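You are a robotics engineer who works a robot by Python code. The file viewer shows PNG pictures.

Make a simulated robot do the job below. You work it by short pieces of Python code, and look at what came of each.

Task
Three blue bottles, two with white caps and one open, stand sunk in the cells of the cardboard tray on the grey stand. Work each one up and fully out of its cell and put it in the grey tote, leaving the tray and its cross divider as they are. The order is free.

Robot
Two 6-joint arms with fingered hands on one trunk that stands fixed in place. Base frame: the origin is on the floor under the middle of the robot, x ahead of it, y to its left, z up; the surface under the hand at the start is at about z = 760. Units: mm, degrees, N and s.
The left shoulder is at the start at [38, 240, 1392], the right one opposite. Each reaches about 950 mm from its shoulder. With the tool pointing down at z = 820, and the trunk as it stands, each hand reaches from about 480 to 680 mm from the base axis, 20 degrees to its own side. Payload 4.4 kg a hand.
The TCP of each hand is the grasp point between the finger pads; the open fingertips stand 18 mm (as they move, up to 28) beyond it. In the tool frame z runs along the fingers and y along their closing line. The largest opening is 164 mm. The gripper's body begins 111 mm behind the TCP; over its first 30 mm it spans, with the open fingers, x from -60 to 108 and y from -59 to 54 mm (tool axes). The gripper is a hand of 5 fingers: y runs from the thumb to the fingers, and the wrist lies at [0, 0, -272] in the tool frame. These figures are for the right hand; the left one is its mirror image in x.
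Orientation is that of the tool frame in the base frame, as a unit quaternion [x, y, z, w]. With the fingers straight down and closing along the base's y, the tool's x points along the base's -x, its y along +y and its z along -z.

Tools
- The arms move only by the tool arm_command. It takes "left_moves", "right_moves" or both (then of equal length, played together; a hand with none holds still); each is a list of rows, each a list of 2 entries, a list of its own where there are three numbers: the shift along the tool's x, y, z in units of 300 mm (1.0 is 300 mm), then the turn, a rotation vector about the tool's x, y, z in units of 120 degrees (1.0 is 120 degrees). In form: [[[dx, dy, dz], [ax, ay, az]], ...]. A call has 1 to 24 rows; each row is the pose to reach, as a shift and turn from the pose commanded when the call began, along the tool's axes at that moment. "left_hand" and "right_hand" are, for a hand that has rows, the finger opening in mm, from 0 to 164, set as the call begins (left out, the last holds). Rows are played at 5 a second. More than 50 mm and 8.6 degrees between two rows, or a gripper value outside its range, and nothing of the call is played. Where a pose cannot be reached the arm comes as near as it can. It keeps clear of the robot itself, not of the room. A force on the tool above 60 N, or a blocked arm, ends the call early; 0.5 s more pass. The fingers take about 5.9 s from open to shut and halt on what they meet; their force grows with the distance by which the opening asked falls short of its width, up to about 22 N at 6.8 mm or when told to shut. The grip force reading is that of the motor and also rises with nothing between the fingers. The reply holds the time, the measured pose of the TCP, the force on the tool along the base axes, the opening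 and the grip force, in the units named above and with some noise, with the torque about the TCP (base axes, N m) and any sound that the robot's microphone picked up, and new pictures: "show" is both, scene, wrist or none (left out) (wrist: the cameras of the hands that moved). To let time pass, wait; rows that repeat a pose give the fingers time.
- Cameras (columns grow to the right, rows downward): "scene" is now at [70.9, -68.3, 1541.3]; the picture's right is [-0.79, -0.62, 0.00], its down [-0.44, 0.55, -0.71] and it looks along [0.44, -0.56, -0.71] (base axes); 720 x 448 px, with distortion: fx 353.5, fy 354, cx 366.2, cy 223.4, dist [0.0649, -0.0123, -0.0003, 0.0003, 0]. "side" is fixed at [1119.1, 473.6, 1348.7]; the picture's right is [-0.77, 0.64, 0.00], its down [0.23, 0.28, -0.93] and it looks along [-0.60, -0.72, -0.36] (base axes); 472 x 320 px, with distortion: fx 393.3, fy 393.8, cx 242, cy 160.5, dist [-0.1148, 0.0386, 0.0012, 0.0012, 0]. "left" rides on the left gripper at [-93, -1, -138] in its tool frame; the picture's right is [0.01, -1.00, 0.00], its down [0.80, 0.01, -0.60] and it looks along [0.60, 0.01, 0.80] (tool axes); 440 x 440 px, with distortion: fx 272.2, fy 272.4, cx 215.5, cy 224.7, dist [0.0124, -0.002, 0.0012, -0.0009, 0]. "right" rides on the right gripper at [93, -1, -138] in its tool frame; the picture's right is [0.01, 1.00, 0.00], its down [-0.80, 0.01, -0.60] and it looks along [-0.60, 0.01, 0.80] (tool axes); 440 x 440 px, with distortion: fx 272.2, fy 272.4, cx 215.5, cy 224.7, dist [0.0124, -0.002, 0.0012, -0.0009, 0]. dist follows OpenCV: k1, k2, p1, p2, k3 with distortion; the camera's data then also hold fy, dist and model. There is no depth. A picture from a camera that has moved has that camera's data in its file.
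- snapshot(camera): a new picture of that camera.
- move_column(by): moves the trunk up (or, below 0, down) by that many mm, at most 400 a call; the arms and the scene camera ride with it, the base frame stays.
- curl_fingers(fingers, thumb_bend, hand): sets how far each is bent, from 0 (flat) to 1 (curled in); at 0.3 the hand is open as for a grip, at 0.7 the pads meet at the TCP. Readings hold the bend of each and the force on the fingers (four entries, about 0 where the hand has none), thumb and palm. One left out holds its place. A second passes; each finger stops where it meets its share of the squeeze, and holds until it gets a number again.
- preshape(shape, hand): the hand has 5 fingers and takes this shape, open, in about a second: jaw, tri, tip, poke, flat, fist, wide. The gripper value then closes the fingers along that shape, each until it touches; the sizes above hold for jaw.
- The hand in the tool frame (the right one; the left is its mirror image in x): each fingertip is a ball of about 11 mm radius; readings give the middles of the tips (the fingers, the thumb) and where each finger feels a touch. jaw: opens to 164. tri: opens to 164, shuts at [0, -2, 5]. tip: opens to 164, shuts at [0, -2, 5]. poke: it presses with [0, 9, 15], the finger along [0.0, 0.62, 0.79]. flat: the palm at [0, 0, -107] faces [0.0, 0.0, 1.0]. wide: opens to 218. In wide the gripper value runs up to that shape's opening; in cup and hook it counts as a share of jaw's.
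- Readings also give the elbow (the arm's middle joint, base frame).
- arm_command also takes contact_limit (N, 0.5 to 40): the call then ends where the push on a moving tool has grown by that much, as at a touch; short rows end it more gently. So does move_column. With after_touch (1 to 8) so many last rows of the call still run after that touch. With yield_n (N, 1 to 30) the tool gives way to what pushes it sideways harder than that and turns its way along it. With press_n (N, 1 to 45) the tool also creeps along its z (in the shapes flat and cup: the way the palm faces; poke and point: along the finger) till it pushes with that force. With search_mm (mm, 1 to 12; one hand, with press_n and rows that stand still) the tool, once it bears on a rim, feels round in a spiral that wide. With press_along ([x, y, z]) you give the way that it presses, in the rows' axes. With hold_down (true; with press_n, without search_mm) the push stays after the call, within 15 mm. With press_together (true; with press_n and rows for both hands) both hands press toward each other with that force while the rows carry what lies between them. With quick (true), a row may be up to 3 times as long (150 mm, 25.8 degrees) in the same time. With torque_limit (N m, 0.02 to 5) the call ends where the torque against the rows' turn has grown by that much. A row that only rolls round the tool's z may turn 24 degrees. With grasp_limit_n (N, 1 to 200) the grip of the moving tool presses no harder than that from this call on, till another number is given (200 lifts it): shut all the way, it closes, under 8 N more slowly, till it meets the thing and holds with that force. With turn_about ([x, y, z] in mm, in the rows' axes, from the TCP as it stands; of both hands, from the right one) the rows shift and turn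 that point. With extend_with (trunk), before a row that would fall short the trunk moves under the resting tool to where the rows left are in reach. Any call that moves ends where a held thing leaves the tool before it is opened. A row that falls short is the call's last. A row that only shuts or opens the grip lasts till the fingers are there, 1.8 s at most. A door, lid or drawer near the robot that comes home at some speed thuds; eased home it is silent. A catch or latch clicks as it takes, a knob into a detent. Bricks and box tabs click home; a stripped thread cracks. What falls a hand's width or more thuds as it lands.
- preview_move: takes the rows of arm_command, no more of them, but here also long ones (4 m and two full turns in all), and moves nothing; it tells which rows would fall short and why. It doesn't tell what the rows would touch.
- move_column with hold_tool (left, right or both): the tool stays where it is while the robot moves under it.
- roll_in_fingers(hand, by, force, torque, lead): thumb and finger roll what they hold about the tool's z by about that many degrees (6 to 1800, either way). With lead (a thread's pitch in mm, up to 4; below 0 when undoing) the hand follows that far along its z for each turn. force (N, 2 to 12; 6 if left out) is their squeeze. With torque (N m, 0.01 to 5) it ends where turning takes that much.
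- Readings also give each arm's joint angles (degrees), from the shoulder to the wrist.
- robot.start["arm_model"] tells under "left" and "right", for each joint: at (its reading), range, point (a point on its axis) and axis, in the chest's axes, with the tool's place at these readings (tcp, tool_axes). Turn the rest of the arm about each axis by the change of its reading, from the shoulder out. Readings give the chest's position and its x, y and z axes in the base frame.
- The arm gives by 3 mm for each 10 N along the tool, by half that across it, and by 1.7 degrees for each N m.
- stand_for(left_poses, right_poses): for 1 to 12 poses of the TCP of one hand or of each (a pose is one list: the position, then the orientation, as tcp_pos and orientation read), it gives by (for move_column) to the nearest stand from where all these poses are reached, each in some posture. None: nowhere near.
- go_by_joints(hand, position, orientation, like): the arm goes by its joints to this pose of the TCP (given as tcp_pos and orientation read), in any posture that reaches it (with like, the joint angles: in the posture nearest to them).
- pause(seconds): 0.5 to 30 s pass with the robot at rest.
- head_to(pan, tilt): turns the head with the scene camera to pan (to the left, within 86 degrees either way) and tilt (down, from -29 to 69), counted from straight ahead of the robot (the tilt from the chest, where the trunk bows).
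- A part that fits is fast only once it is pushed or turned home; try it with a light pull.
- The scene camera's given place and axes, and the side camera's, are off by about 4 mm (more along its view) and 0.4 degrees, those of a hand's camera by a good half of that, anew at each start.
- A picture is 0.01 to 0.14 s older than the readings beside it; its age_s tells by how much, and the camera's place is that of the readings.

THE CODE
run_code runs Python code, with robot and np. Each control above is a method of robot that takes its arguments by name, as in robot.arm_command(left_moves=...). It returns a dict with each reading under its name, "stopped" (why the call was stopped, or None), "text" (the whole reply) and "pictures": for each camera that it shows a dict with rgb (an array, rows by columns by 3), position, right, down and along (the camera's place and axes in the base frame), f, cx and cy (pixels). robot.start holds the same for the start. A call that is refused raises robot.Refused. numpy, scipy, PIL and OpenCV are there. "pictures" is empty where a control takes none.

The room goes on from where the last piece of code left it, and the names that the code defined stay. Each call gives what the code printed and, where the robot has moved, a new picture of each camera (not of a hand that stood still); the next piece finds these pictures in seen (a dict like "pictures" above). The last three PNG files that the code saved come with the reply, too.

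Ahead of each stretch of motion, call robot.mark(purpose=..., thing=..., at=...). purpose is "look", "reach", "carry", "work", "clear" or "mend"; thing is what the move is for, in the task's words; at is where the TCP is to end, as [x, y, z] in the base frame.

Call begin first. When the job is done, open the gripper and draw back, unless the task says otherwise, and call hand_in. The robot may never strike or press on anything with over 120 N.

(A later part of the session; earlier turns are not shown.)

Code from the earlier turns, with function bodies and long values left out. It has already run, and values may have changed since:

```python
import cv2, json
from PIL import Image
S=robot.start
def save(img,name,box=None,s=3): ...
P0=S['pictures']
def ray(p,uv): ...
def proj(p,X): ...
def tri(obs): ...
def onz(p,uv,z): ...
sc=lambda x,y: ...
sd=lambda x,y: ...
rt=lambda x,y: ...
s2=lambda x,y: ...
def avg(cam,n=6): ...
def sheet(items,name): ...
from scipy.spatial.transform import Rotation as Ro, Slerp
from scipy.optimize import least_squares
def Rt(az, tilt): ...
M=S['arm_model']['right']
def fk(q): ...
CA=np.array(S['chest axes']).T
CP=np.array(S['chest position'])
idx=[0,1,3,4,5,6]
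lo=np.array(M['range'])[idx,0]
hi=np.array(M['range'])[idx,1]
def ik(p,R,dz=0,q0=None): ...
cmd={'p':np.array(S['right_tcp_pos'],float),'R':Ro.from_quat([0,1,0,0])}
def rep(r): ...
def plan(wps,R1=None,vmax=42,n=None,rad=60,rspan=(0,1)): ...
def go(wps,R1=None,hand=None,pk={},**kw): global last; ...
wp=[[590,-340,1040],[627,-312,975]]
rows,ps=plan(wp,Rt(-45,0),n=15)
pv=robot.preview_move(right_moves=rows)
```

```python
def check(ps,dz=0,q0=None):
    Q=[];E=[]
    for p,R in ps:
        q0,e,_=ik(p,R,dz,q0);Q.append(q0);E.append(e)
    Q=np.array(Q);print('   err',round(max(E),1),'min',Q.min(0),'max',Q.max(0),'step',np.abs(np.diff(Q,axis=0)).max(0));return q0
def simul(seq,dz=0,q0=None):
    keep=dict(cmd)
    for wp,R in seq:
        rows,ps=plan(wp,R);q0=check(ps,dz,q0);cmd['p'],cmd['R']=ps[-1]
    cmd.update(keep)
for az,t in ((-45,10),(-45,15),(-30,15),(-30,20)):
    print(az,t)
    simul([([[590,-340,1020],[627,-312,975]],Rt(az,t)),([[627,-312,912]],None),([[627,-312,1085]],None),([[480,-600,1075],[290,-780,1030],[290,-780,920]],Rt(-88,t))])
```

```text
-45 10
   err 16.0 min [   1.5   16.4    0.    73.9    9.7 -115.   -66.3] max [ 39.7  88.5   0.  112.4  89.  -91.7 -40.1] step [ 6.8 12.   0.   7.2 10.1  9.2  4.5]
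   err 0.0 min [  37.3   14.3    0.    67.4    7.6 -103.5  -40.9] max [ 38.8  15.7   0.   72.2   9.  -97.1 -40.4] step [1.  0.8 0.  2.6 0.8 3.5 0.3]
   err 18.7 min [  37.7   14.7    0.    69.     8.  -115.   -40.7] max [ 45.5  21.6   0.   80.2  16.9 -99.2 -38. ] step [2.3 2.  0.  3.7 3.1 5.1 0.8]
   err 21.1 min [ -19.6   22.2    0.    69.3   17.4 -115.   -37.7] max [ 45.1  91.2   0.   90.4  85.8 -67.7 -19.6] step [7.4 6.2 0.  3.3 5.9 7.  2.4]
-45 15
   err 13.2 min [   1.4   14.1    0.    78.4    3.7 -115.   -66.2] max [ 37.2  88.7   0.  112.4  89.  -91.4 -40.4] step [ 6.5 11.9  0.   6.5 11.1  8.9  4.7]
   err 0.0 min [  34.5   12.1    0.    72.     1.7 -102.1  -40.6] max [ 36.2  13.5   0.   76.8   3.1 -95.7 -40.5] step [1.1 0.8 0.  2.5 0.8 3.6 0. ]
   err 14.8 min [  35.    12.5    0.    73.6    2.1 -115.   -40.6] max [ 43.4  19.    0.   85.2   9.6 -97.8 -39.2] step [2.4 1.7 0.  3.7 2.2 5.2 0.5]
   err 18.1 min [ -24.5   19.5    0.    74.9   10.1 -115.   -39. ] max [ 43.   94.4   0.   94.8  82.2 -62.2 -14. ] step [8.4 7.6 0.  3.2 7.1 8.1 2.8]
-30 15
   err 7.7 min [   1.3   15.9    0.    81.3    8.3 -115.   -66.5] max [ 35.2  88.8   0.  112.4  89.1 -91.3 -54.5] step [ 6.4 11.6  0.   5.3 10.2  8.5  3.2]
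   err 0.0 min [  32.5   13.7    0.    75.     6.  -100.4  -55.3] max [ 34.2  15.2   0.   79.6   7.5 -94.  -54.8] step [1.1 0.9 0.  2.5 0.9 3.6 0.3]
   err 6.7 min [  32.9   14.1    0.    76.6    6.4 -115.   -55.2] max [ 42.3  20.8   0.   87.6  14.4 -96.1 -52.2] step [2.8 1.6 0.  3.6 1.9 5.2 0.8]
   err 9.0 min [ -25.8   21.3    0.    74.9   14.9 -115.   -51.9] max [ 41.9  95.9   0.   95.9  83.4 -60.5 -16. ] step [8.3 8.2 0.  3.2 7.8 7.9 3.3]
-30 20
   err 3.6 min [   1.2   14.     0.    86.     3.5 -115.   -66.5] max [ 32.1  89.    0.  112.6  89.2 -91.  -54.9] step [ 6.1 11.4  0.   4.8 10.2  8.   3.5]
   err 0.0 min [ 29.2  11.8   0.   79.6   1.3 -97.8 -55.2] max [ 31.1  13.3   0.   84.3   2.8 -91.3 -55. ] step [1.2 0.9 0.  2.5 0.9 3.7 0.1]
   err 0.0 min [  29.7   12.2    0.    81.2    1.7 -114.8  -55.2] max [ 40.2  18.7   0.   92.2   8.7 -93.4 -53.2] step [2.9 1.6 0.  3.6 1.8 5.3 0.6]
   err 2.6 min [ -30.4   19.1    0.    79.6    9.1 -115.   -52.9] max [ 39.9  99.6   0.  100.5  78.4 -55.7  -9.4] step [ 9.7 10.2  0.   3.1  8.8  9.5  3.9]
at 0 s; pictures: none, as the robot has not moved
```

```python
for az,t in ((-10,12),(-10,15),(0,15),(-10,18)):
    print(az,t)
    simul([([[560,-360,1005],[620,-311,975]],Rt(az,t)),([[625,-312,912]],None),([[630,-312,1075]],None),([[480,-600,1065],[300,-790,1035],[300,-790,920]],Rt(-88,t))])
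```

```text
-10 12
   err 0.8 min [   1.6   19.1    0.    81.4   17.  -115.   -73.4] max [ 34.7  88.1   0.  112.4  88.7 -91.8 -64.4] step [ 6.2 12.4  0.   5.5 10.5  8.2  2.2]
   err 0.0 min [  32.8   16.8    0.    73.8   14.4 -100.7  -75.4] max [ 34.   18.3   0.   79.3  16.1 -94.  -73.9] step [0.8 0.9 0.  3.  1.  3.7 0.8]
   err 0.0 min [  33.3   17.2    0.    75.1   14.9 -114.1  -75. ] max [ 43.   23.3   0.   84.2  22.  -95.9 -70.5] step [2.7 1.5 0.  3.1 1.8 4.6 1.1]
   err 0.0 min [ -18.2   23.8    0.    67.6   22.4 -114.6  -70.1] max [ 42.6  91.6   0.   93.2  83.7 -66.9 -22.8] step [6.5 6.7 0.  3.9 6.8 5.9 4.3]
-10 15
   err 0.0 min [   1.5   18.7    0.    84.7   15.8 -113.8  -73.1] max [ 32.6  88.3   0.  112.4  88.8 -91.5 -64.1] step [ 6.  12.2  0.   5.1 10.5  7.8  2.2]
   err 0.0 min [ 30.5  16.3   0.   77.2  13.2 -98.9 -75.1] max [ 31.8  17.9   0.   82.7  14.9 -92.3 -73.7] step [0.8 0.9 0.  3.  1.  3.7 0.8]
   err 0.0 min [  31.    16.8    0.    78.6   13.7 -112.6  -74.7] max [ 40.9  23.2   0.   87.7  21.1 -94.1 -70.1] step [2.7 1.5 0.  3.1 1.9 4.7 1.1]
   err 0.0 min [ -21.7   23.6    0.    71.    21.4 -113.   -69.7] max [ 40.6  94.1   0.   96.4  82.5 -63.1 -18.9] step [6.9 7.7 0.  3.8 7.7 6.4 4.5]
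0 15
   err 0.0 min [   1.5   20.3    0.    84.6   19.9 -112.9  -82.5] max [ 32.2  88.3   0.  112.4  88.8 -91.5 -66. ] step [ 5.9 12.1  0.   5.  10.2  7.7  3.2]
   err 0.0 min [ 30.2  17.8   0.   77.1  17.2 -98.  -85.1] max [ 31.4  19.5   0.   82.6  19.  -91.5 -83.3] step [0.8 1.  0.  3.  1.1 3.6 1. ]
   err 0.0 min [  30.7   18.3    0.    78.5   17.7 -111.4  -84.6] max [ 40.5  24.9   0.   87.6  25.4 -93.3 -79. ] step [2.7 1.6 0.  3.1 1.9 4.6 1.3]
   err 0.0 min [ -22.4   25.3    0.    71.    25.7 -111.6  -78.5] max [ 40.2  94.9   0.   96.4  83.7 -62.1 -18.9] step [6.9 7.9 0.  3.8 8.1 6.3 5. ]
-10 18
   err 0.0 min [   1.4   18.3    0.    87.9   14.5 -112.4  -72.9] max [ 30.4  88.5   0.  112.5  88.8 -91.3 -63.8] step [ 5.8 12.   0.   4.7 10.4  7.4  2.2]
   err 0.0 min [ 28.2  15.9   0.   80.4  12.  -96.9 -74.8] max [ 29.6  17.5   0.   85.8  13.7 -90.2 -73.5] step [0.9 1.  0.  3.  1.  3.8 0.8]
   err 0.0 min [  28.8   16.3    0.    81.8   12.4 -111.   -74.5] max [ 38.9  23.    0.   91.1  20.  -92.1 -69.8] step [2.8 1.6 0.  3.1 1.9 4.7 1.1]
   err 0.0 min [ -24.8   23.4    0.    74.1   20.4 -111.3  -69.3] max [ 38.6  96.6   0.   99.4  80.6 -59.6 -15.2] step [7.3 8.8 0.  3.7 8.5 6.9 4.7]
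at 0 s; pictures: none, as the robot has not moved
```

```python
def pre(wp,R=None,**pk):
    rows,ps=plan(wp,R,**pk);t=robot.preview_move(right_moves=rows)['text'];print(t);return 'fall short' not in t
wp=[[560,-360,1005],[620,-311,975]];RB=Rt(-10,15)
if pre(wp,RB,n=15):
    robot.mark(purpose='reach',thing='near blue bottle with white cap',at=[625,-312,912])
    go(wp,RB,hand=72,pk=dict(n=15))
```

```text
every row is in reach
right fingertips at the last pose, as now bent (base frame): [[591.0, -211.0, 960.0], [619.0, -216.0, 967.0], [646.0, -221.0, 974.0], [673.0, -226.0, 982.0], [599.0, -404.0, 973.0]]
{'stopped': None, 'clock': 4.1, 'right_tcp_pos': [614.5, -309.0, 977.9], 'right_orientation': [0.085, 0.988, -0.011, 0.129], 'right_wrist_force': [0.9, 0.3, -0.4], 'right_ft_torque': [0.0, 0.02, 0.0], 'right_grip_width': 70.6, 'right_grasp_force': 0.1, 'right_bend': [0.53, 0.53], 'right_finger forces': [0.0, 0.1, 0.0, 0.0, 0.0, 0.0], 'right_fingertips': [[43.3, 46.8, 5.8], [13.9, 47.1, 6.6], [-14.2, 46.7, 6.0], [-43.2, 47.3, 5.3], [0.0, -50.0, 3.2]], 'right_joint angles': [30.9, 18.9, 0.0, 89.3, 16.2, -104.2, -72.4], 'right_elbow': [240.1, -336.2, 1112.6], 'chest position': [11.8, -1.9, 1383.0]}
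["right joints allow a turn about the tool's z of: [240.0, -100.0]"]
cmd [ 620. -311.  975.] rot err [0.  0.1 0.2]
at 4 s; pictures: scene, right, side
```

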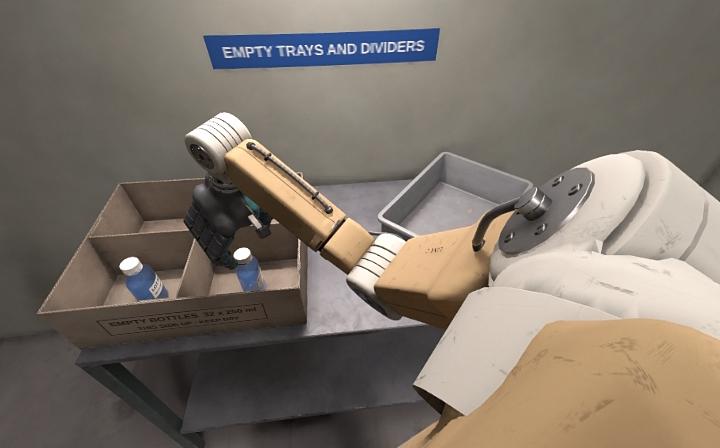

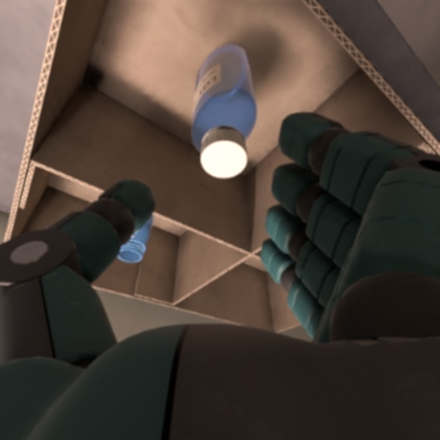

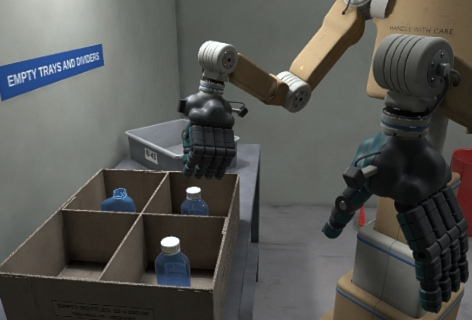

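```python
r=robot.snapshot(camera='right');print(r['text']);P1=dict(seen);P1['right']=r['pictures']['right']
print({a:b for a,b in P1['right'].items() if a!='rgb'}, seen['right']['position'], cmd['p']+cmd['R'].apply([93,-1,-138]))
def capfit(p,uv,z,thr=215,win=45):
    g=np.asarray(p['rgb']).astype(np.float32).min(2);s=4
    x0,y0=max(0,int(uv[0])-win),max(0,int(uv[1])-win)
    G=cv2.resize(g[y0:y0+2*win,x0:x0+2*win],None,fx=s,fy=s,interpolation=cv2.INTER_CUBIC)
    cs,_=cv2.findContours((G>thr).astype(np.uint8),cv2.RETR_EXTERNAL,cv2.CHAIN_APPROX_NONE)
    c=max(cs,key=cv2.contourArea)[:,0].astype(float);c=(c+.5)/s-.5+[x0,y0]
    X=np.array([onz(p,q,z) for q in c[::2]])[:,:2]
    e=cv2.fitEllipse(X.astype(np.float32));C=np.array([*e[0],z]);print('cap',C,'diam',np.array(e[1]));return tuple(proj(p,C)[0])
u1=capfit(P1['right'],(224,160),912,190)
u2=capfit(P0['scene'],(241,253),912,215,16);u3=capfit(P0['side'],(193,189),912,200,14)
print(tri([(P1['right'],u1),(P0['scene'],u2),(P0['side'],u3)]),tri([(P1['right'],u1),(P0['side'],u3)]))
save(P1['right']['rgb'],'a.png',None,2.5)
```

```text
taken
{'position': array([ 491.5, -289.5, 1087.3]), 'right': array([ 0.2,  1. , -0. ]), 'down': array([ 0.6, -0.1,  0.8]), 'along': array([ 0.8, -0.1, -0.6]), 'f': 272.2, 'cx': 215.5, 'cy': 224.7, 'fy': 272.4, 'dist': array([ 0., -0.,  0., -0.,  0.]), 'model': 'radial', 'age_s': 0.033} [ 491.5 -289.5 1087.3] [ 496.2 -290.2 1084.2]
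cap [ 628.9 -305.3  912. ] diam [35.5 36.2]
cap [ 625.5 -310.1  912. ] diam [34.5 35.4]
cap [ 629.1 -314.7  912. ] diam [35.1 35.5]
(array([ 628.9, -309.1,  912.1]), [3.8, 3.1, 3.6]) (array([ 630.7, -307.3,  913.5]), [3.0, 3.0])
at 4 s; pictures: a.png
```

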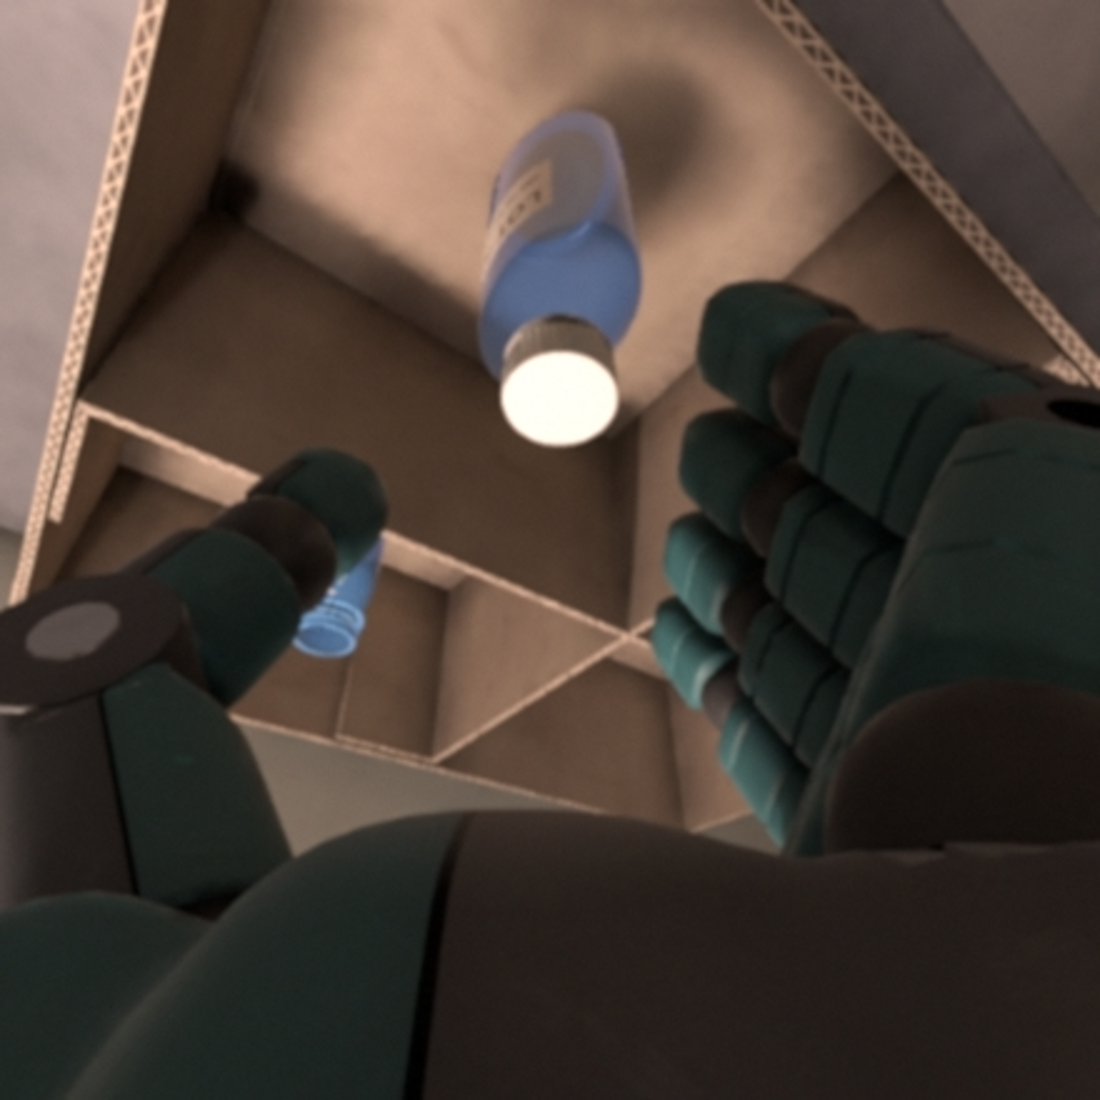

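```python
def overlay(p,r,name,s=3,extra=[]):
    R=Ro.from_quat(r['right_orientation']);t=np.array(r['right_tcp_pos'])
    im=cv2.resize(np.asarray(p['rgb']).astype(np.uint8),None,fx=s,fy=s,interpolation=cv2.INTER_CUBIC)
    im=(255*(im/255.)**.7).astype(np.uint8)
    for f in r['right_fingertips']:
        X=t+R.apply(f);d=X-p['position'];d/=np.linalg.norm(d);a=np.cross(d,[0,0,1]);a/=np.linalg.norm(a);b=np.cross(d,a)
        c=proj(p,np.array([X+11*(a*np.cos(k)+b*np.sin(k)) for k in np.linspace(0,6.283,30)]))
        cv2.polylines(im,[((c+.5)*s-.5).round().astype(np.int32)],True,(255,255,0),1)
    for X in extra:
        cv2.polylines(im,[((proj(p,np.array(X,float))+.5)*s-.5).round().astype(np.int32)],True,(255,0,0),1)
    Image.fromarray(im).save(name)
overlay(P1['right'],last,'a.png')
overlay(P1['side'],last,'b.png')
r1=lambda x,y:(P1['right'],((x+.5)/2.5-.5,(y+.5)/2.5-.5))
print(tri([r1(630,635),rt(773,803)]),onz(*r1(630,635),904),tri([r1(84,407),rt(585,655)]),onz(*r1(84,407),904))
print(tri([(P1['right'],u1),rt(796,683)]))
print('C',tri([r1(325,640),rt(594,785),sd(479,360)]),onz(*r1(325,640),901))
```

```text
(array([ 790.1, -290.6,  900.7]), [0.1, 0.1]) [ 784.5 -290.6  904. ] (array([ 613.4, -464.9,  902. ]), [0.9, 0.9]) [ 613.1 -463.8  904. ]
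(array([ 638. , -306.6,  901.8]), [0.9, 0.9])
C (array([ 771.7, -449. ,  900.9]), [2.5, 3.3, 5.1]) [ 769.7 -445.7  901. ]
at 4 s; pictures: a.png, b.png
```

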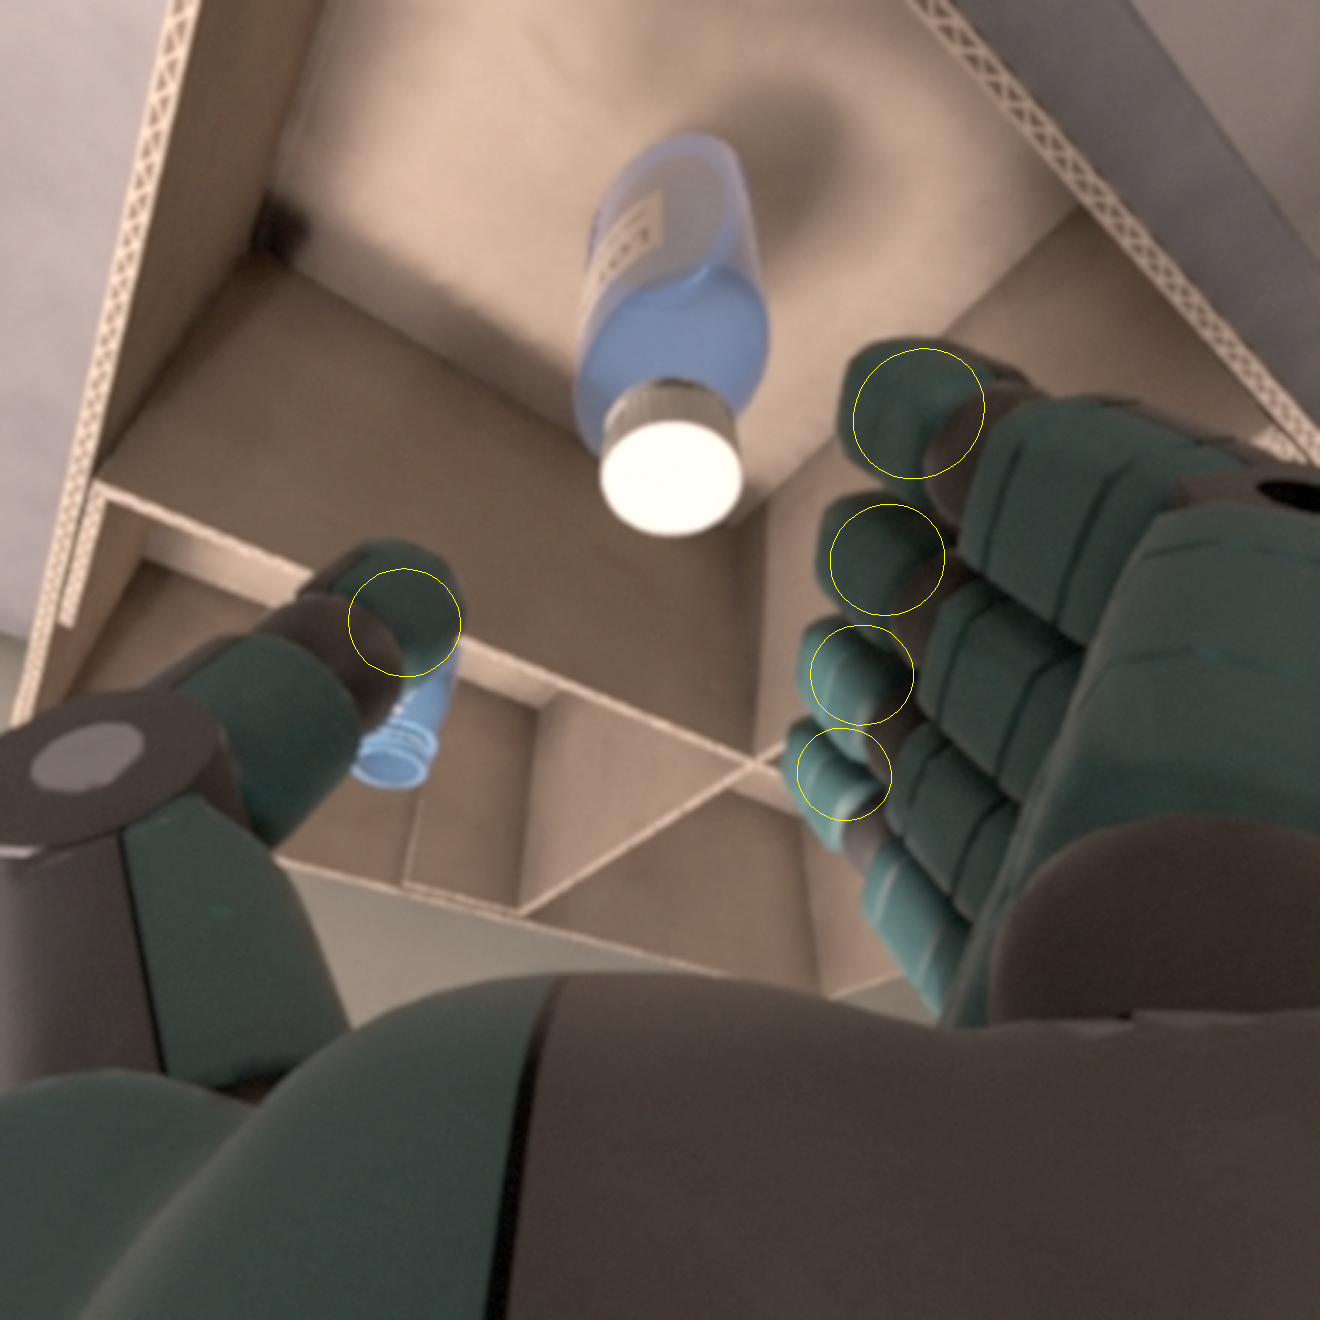

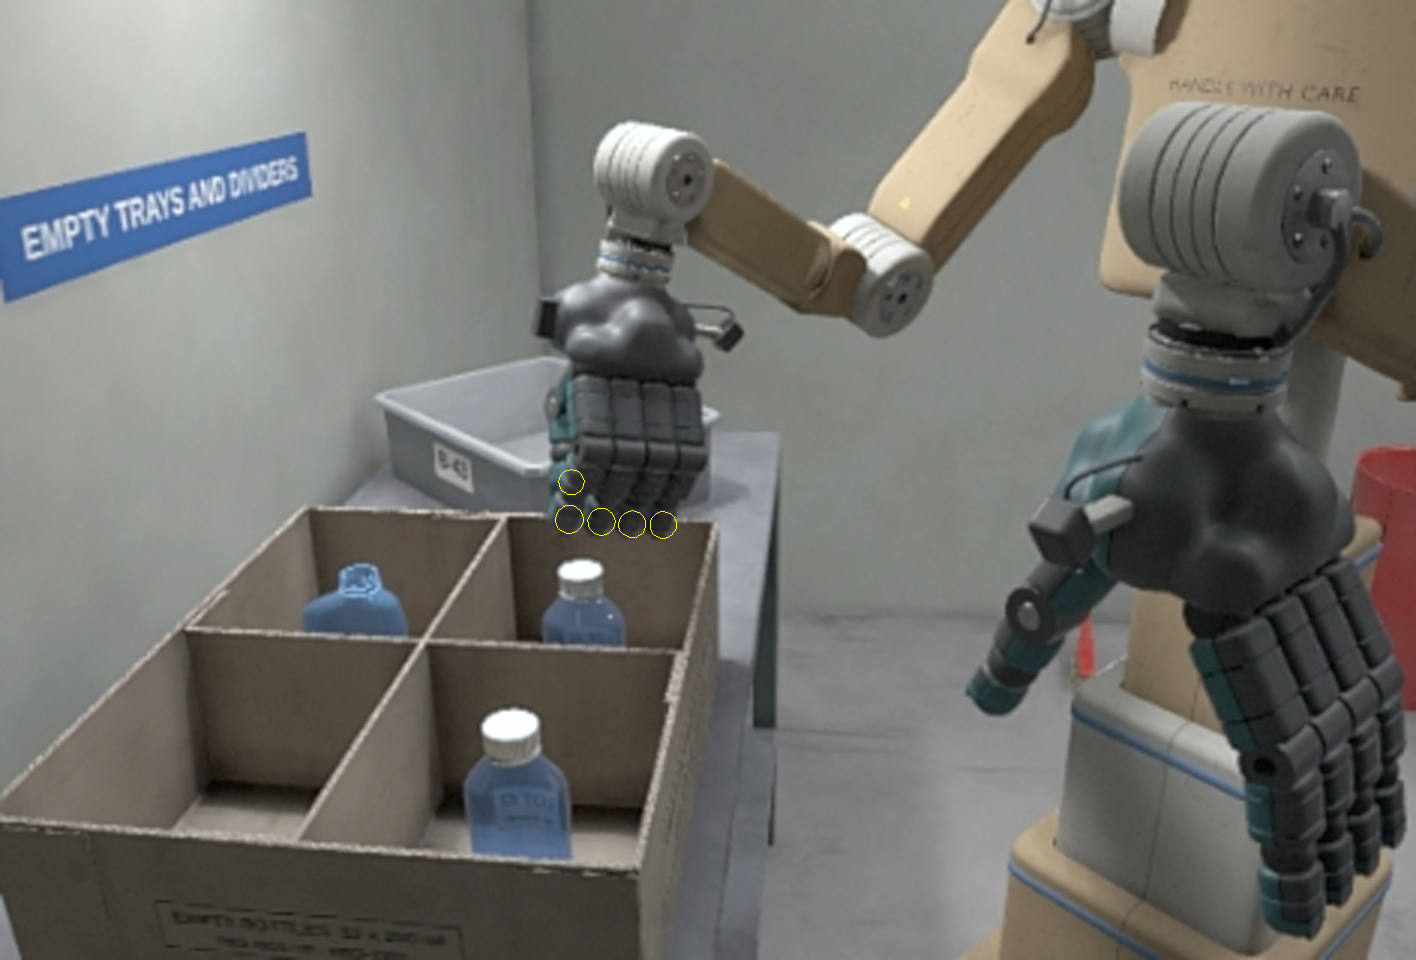

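```python
def sync():
    p=robot.snapshot(camera='right')['pictures']['right']
    cmd['p']=(np.array(last['right_tcp_pos'],float)+p['position']-Ro.from_quat(last['right_orientation']).apply([93,-1.3,-138]))/2
sync();print(cmd['p'])
go([[629,-305.5,907.5]],hand=58)
```

```text
[ 614.8 -309.3  977.9]
{'stopped': None, 'clock': 5.2, 'right_tcp_pos': [628.0, -305.8, 906.5], 'right_orientation': [0.085, 0.988, -0.011, 0.128], 'right_wrist_force': [1.0, -0.8, 0.5], 'right_ft_torque': [-0.04, -0.02, -0.02], 'right_grip_width': 56.3, 'right_grasp_force': 0.1, 'right_bend': [0.56, 0.57], 'right_finger forces': [0.0, 0.0, 0.1, 0.1, 0.0, 0.0], 'right_fingertips': [[43.4, 39.3, 6.9], [13.4, 40.0, 7.5], [-13.6, 39.8, 7.3], [-43.2, 40.0, 7.6], [-0.2, -41.1, 2.2]], 'right_joint angles': [29.5, 15.6, 0.0, 79.3, 12.5, -93.2, -74.9], 'right_elbow': [229.8, -319.7, 1100.8], 'chest position': [11.9, -1.7, 1383.0]}
["right joints allow a turn about the tool's z of: [240.0, -90.0]"]
cmd [ 629.  -305.5  907.5] rot err [0.  0.2 0.2]
at 5 s; pictures: scene, right, side
```

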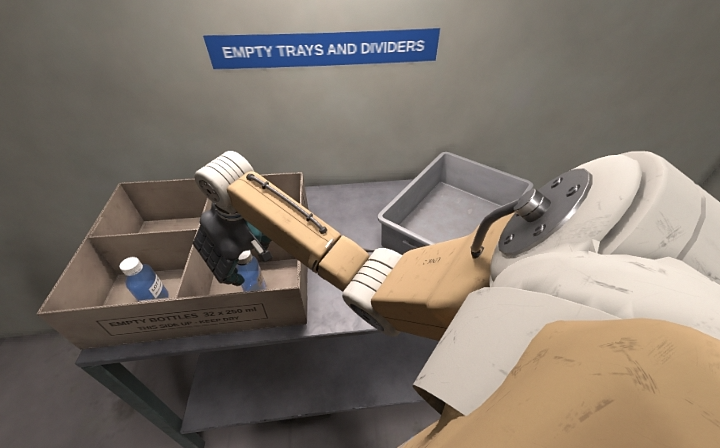

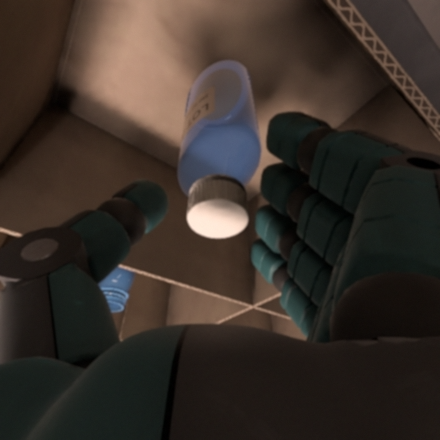

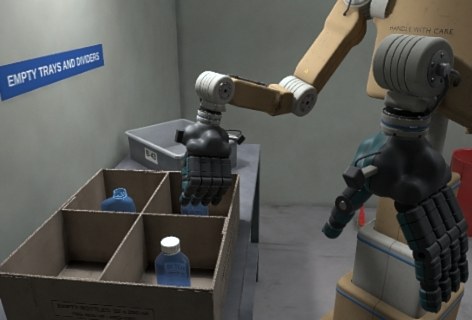

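```python
P2=dict(seen)
def circ(c,r): return [[c[0]+r*np.cos(k),c[1]+r*np.sin(k),c[2]] for k in np.linspace(0,6.283,40)]
X,e=tri([(P1['right'],u1),(P2['right'],(217.3,217))]);print(X,e)
print(Ro.from_quat(last['right_orientation']).inv().apply(X-[0,0,9.5]-np.array(last['right_tcp_pos'])))
overlay(P2['right'],last,'a.png',extra=[circ(X,18),circ(X-[0,0,19],18.5)])
```

```text
[ 633.  -305.8  906.7] [0.0, 0.0]
[-2.4  0.9 10.2]
at 5 s; pictures: a.png
```

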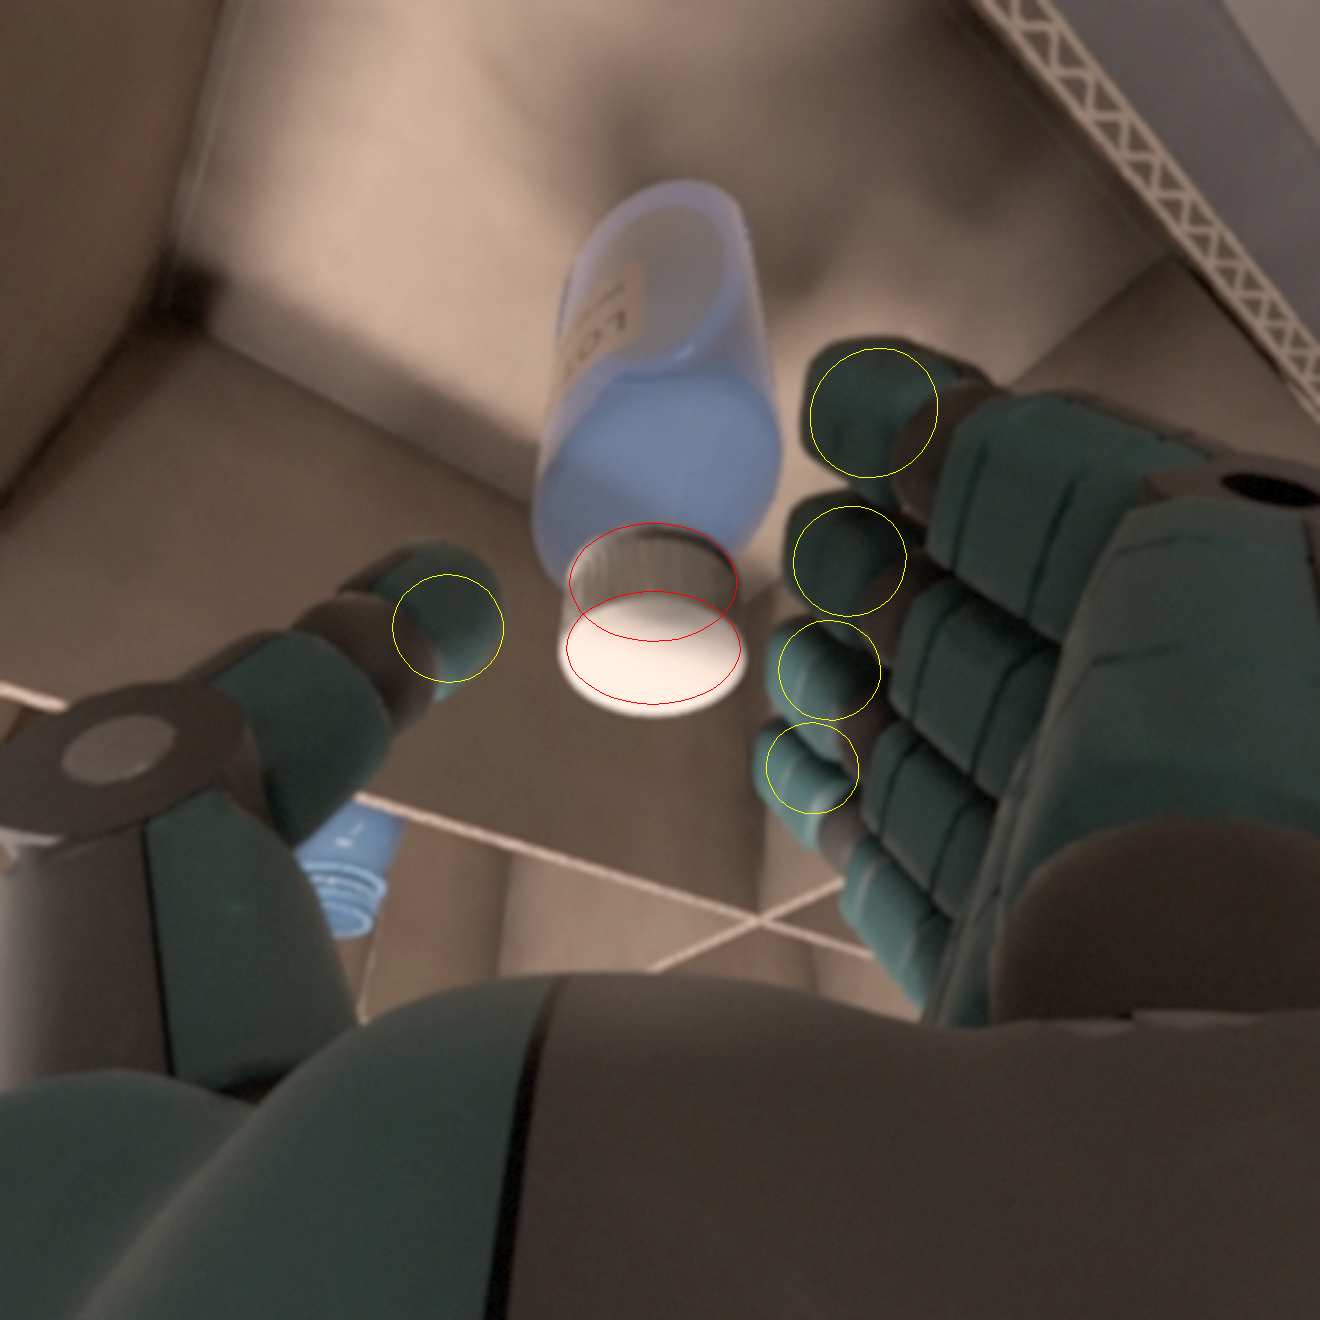

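```python
go([cmd['p']+[1,0.8,-1.5]],hand=20,pk=dict(n=8),grasp_limit_n=15)
```

```text
{'stopped': None, 'clock': 7.5, 'right_tcp_pos': [629.2, -304.7, 906.0], 'right_orientation': [0.085, 0.988, -0.01, 0.128], 'right_wrist_force': [-0.7, 0.7, 0.2], 'right_ft_torque': [0.04, 0.01, 0.0], 'right_grip_width': 30.0, 'right_grasp_force': 15.1, 'right_bend': [0.64, 0.63], 'right_finger forces': [0.0, 7.9, 5.1, 0.0, 12.8, 0.0], 'right_fingertips': [[43.6, 24.8, 5.3], [14.1, 25.0, 6.5], [-14.3, 25.1, 5.9], [-42.9, 24.8, 6.4], [0.0, -28.4, 2.1]], 'right_touch': [None, [9.9, 16.3, 3.3], [-9.3, 17.6, 4.9], None, [-1.9, -16.5, 3.6]], 'right_joint angles': [29.8, 15.4, 0.0, 78.7, 12.4, -92.8, -74.9], 'right_elbow': [231.8, -317.3, 1107.0], 'chest position': [11.9, -1.7, 1383.0]}
["right joints allow a turn about the tool's z of: [240.0, -90.0]"]
cmd [ 630.  -304.7  906. ] rot err [0.2 0.2 0.2]
at 8 s; pictures: scene, right, side
```

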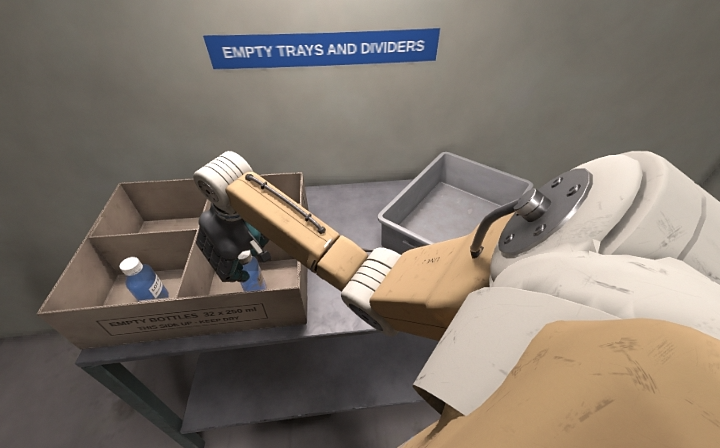

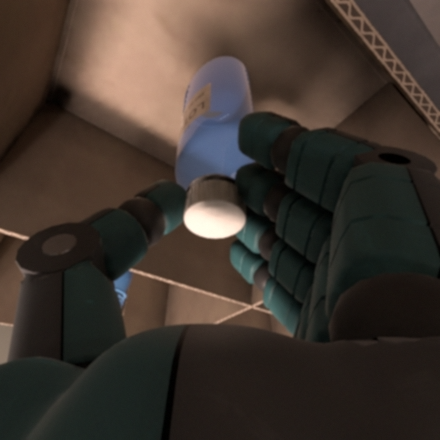

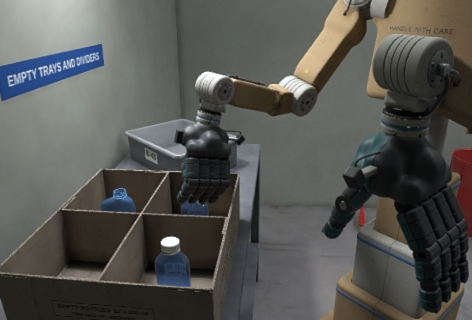

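```python
PG=dict(seen)
if pre([[632,-308,1076]]):
    robot.mark(purpose='carry',thing='near blue bottle with white cap',at=[300,-790,908])
    go([[632,-308,1076]],pk=dict(n=8))
```

```text
every row is in reach
right fingertips at the last pose, as now bent (base frame): [[597.0, -277.0, 1059.0], [624.0, -282.0, 1066.0], [651.0, -286.0, 1073.0], [678.0, -291.0, 1081.0], [627.0, -336.0, 1073.0]]
{'stopped': None, 'clock': 9.5, 'right_tcp_pos': [630.9, -309.5, 1075.9], 'right_orientation': [0.085, 0.988, -0.011, 0.128], 'right_wrist_force': [0.2, -0.4, 0.3], 'right_ft_torque': [0.0, 0.0, 0.01], 'right_grip_width': 30.0, 'right_grasp_force': 15.3, 'right_bend': [0.64, 0.63], 'right_finger forces': [0.0, 8.0, 5.0, 0.0, 12.7, 0.0], 'right_fingertips': [[43.6, 24.8, 5.3], [14.1, 25.0, 6.5], [-14.3, 25.1, 5.9], [-42.9, 24.8, 6.4], [0.0, -28.4, 2.1]], 'right_touch': [None, [9.9, 17.0, 3.9], [-9.2, 17.2, 4.4], None, [-1.8, -16.2, 3.1]], 'right_joint angles': [40.4, 23.2, 0.0, 90.4, 21.5, -114.4, -69.4], 'right_elbow': [283.1, -349.2, 1160.1], 'chest position': [12.3, -1.9, 1383.0]}
["right joints allow a turn about the tool's z of: [240.0, -100.0]"]
cmd [ 632. -308. 1076.] rot err [0.  0.2 0.2]
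at 10 s; pictures: scene, right, side
```

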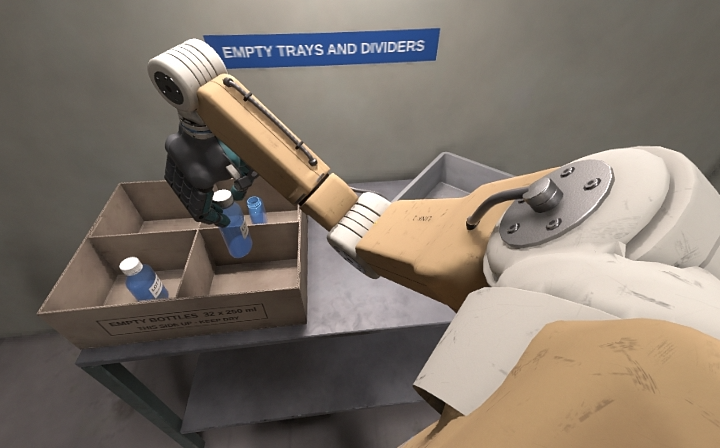

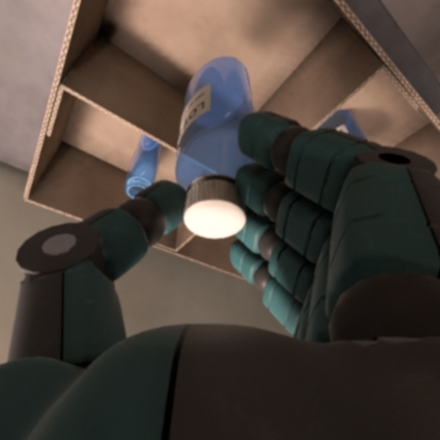

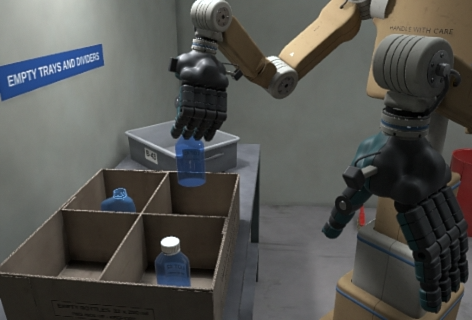

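```python
P3=dict(seen)
wp=[[500,-590,1072],[385,-735,1048],[285,-760,1000],[278,-762,924]];RT=Rt(-88,15)
simul([(wp,RT)],0,last['right_joint angles'])
if pre(wp,RT,rspan=(0,.8)):
    robot.mark(purpose='carry',thing='near blue bottle with white cap',at=[278,-762,906])
    go(wp,RT,pk=dict(rspan=(0,.8)))
```

```text
err 0.0 min [ -25.3   23.1    0.    81.1   20.9 -113.1  -69.6] max [ 41.   90.7   0.   94.6  78.2 -61.1 -11. ] step [9.4 5.9 0.  2.1 5.7 7.6 5. ]
every row is in reach
right fingertips at the last pose, as now bent (base frame): [[301.0, -722.0, 906.0], [302.0, -750.0, 914.0], [303.0, -777.0, 921.0], [304.0, -805.0, 929.0], [250.0, -764.0, 921.0]]
{'stopped': None, 'clock': 14.7, 'right_tcp_pos': [278.6, -762.3, 923.1], 'right_orientation': [0.688, 0.714, -0.088, 0.091], 'right_wrist_force': [-0.6, 0.2, 0.3], 'right_ft_torque': [-0.04, 0.03, 0.02], 'right_grip_width': 30.0, 'right_grasp_force': 15.0, 'right_bend': [0.64, 0.63], 'right_finger forces': [0.1, 8.0, 5.0, 0.0, 12.7, 0.0], 'right_fingertips': [[43.6, 24.8, 5.3], [14.1, 25.0, 6.5], [-14.3, 25.1, 5.9], [-42.9, 24.8, 6.4], [0.0, -28.4, 2.1]], 'right_touch': [None, [9.9, 16.8, 3.7], [-9.3, 17.0, 4.4], None, [-1.0, -15.8, 2.4]], 'right_joint angles': [-20.2, 77.8, 0.0, 82.8, 65.8, -65.8, -9.9], 'right_elbow': [-16.0, -588.5, 1313.0], 'chest position': [8.4, -4.4, 1384.2]}
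["right joints allow a turn about the tool's z of: [180.0, -160.0]"]
cmd [ 278. -762.  924.] rot err [0.4 0.  0.1]
at 15 s; pictures: scene, right, side
```

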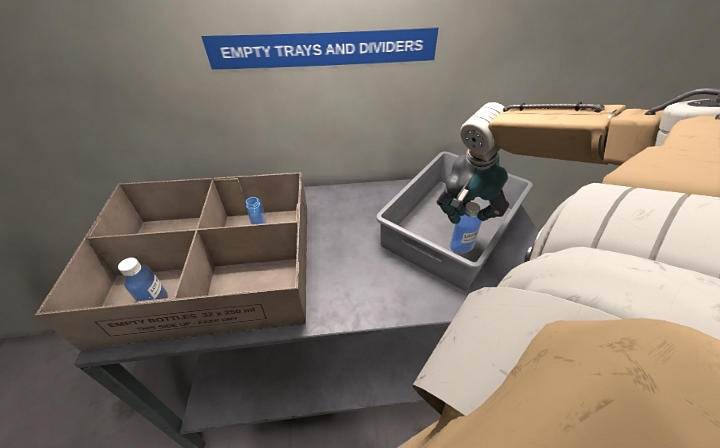

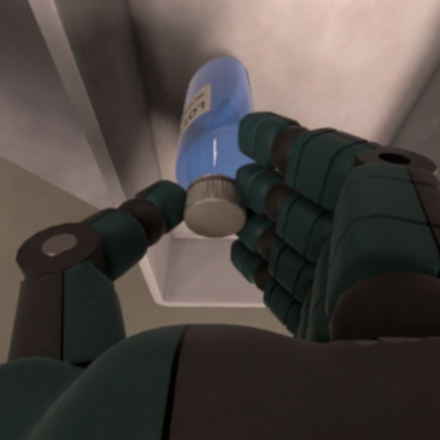

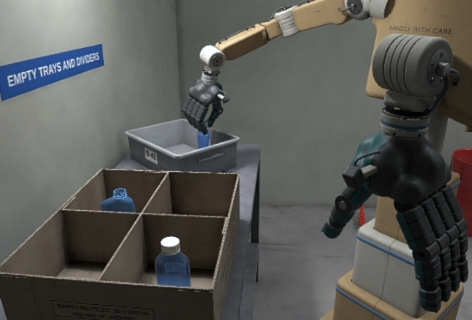

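```python
P4=dict(seen)
go([[278,-762,900]],pk=dict(n=10),contact_limit=2.5)
```

```text
{'stopped': "stopped in row 9 (right hand): the force on the tool changed by as much as was asked; the commanded pose now lies on the row's line, as far along as the tool got", 'clock': 17.1, 'right_tcp_pos': [277.1, -761.4, 905.2], 'right_orientation': [0.688, 0.714, -0.089, 0.091], 'right_wrist_force': [0.7, 0.6, 2.9], 'right_ft_torque': [-0.03, 0.04, -0.01], 'right_grip_width': 30.2, 'right_grasp_force': 15.4, 'right_bend': [0.64, 0.63], 'right_finger forces': [0.1, 8.2, 5.3, 0.0, 13.1, 0.0], 'right_fingertips': [[42.9, 24.1, 5.9], [14.1, 25.0, 6.5], [-14.3, 25.1, 5.9], [-42.5, 24.4, 6.4], [0.0, -28.4, 2.1]], 'right_touch': [None, [9.9, 16.8, 4.7], [-8.5, 17.2, 5.5], None, [-0.8, -15.7, 2.9]], 'right_joint angles': [-18.6, 74.3, 0.0, 81.2, 62.7, -66.3, -11.2], 'right_elbow': [-15.3, -581.9, 1291.5], 'chest position': [8.2, -3.9, 1384.2]}
["right joints allow a turn about the tool's z of: [180.0, -160.0]", "stopped in row 9 (right hand): the force on the tool changed by as much as was asked; the commanded pose now lies on the row's line, as far along as the tool got"]
cmd [ 277.1 -761.4  905.2] rot err [0. 0. 0.]
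at 17 s; pictures: scene, right, side
```

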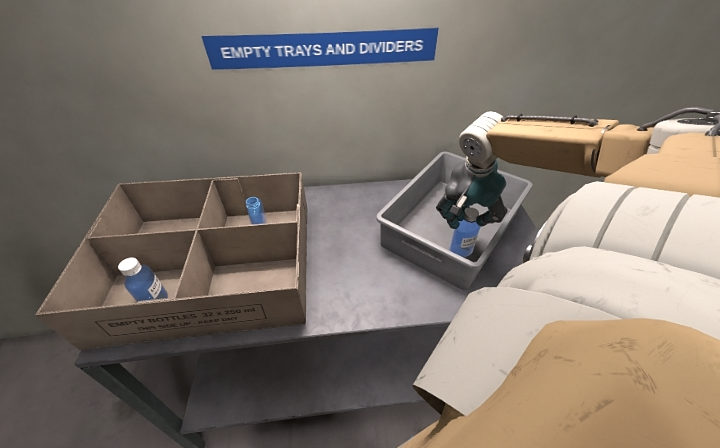

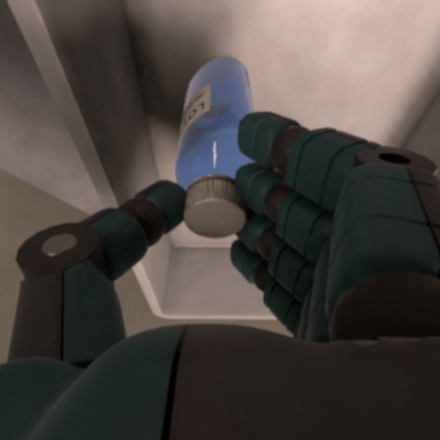

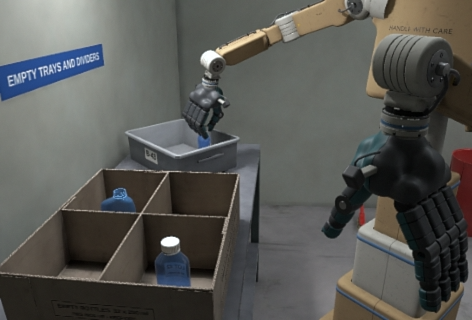

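```python
robot.mark(purpose='clear',thing='near blue bottle with white cap',at=[280,-758,970])
last=robot.arm_command(right_moves=[[[0,0,0],[0,0,0]]],right_hand=62);rep(last)
keep=dict(cmd)
for t,dz in ((21,-100),(22,-100)):
    print(t,dz)
    simul([([[280,-758,985],[520,-560,1040],[788,-138,1075]],Rt(7,t))],0,last['right_joint angles'])
    cmd['p']=np.array([788,-138,975.]);cmd['R']=Rt(7,t)
    simul([([[797,-137,906]],None),([[790,-140,1076]],None),([[640,-330,1078],[470,-620,1065],[385,-790,1045],[335,-930,1000],[335,-935,920]],Rt(-75,t))],dz,[60,7,0,40,10,-70,-85])
    cmd.update(keep)
```

```text
{'stopped': None, 'clock': 18.5, 'right_tcp_pos': [277.5, -761.8, 905.1], 'right_orientation': [0.688, 0.714, -0.089, 0.091], 'right_wrist_force': [-0.4, -1.1, 0.0], 'right_mean force': [-0.19, 0.12, 0.89], 'right_ft_torque': [0.01, -0.03, -0.03], 'right_grip_width': 61.1, 'right_grasp_force': 0.2, 'right_bend': [0.55, 0.55], 'right_finger forces': [0.0, 0.1, 0.0, 0.0, 0.0, 0.0], 'right_fingertips': [[42.2, 41.7, 5.9], [14.3, 41.8, 5.8], [-14.0, 42.0, 6.1], [-43.4, 42.0, 6.0], [1.0, -44.0, 2.2]], 'right_joint angles': [-18.5, 74.3, 0.0, 81.1, 62.7, -66.4, -11.2], 'right_elbow': [-15.3, -581.9, 1291.5], 'chest position': [8.4, -4.3, 1384.1]}
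["right joints allow a turn about the tool's z of: [180.0, -160.0]"]
21 -100
   err 0.0 min [ -25.2    7.6    0.    38.9   11.1 -105.5  -84.6] max [ 67.8  88.8   0.   95.5  74.5 -61.1 -12.8] step [7.9 6.5 0.  7.7 5.5 7.4 5.4]
   err 0.0 min [ 67.9   6.4   0.   18.7  11.6 -79.2 -86.7] max [ 71.9   7.2   0.   35.1  12.4 -66.8 -85. ] step [2.8 0.5 0.  9.4 0.7 6.6 1. ]
   err 0.0 min [ 69.6   6.7   0.   24.1  12.  -91.9 -86.2] max [ 75.4  10.5   0.   40.2  14.4 -70.7 -84.1] step [2.3 1.  0.  7.8 0.9 6.9 0.8]
   err 10.3 min [ -21.    10.7    0.    31.1   14.2 -115.   -83.7] max [ 74.4 110.7   0.  102.   96.5 -56.4 -37.9] step [15.6 11.5  0.  12.4 13.9 14.3  6.2]
22 -100
   err 0.0 min [ -25.3    7.5    0.    41.5   10.8 -105.   -84.4] max [ 66.4  88.9   0.   95.8  74.5 -61.  -12.8] step [7.9 6.5 0.  7.4 5.5 7.3 5.4]
   err 0.0 min [ 66.3   6.3   0.   25.   11.1 -79.6 -86.1] max [ 68.7   7.1   0.   38.   11.5 -68.9 -84.8] step [1.7 0.5 0.  6.9 0.3 5.4 0.7]
   err 0.0 min [ 67.8   6.5   0.   28.7  11.3 -92.2 -85.7] max [ 74.1  10.4   0.   42.9  14.2 -71.9 -83.8] step [2.4 1.  0.  6.5 0.9 6.3 0.6]
   err 8.5 min [ -25.6   10.6    0.    34.3   13.9 -115.   -83.4] max [ 73.1 110.7   0.  103.   99.6 -53.5 -36.8] step [12.9 12.   0.  12.  11.9 12.7  6. ]
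at 19 s; pictures: scene, right, side
```

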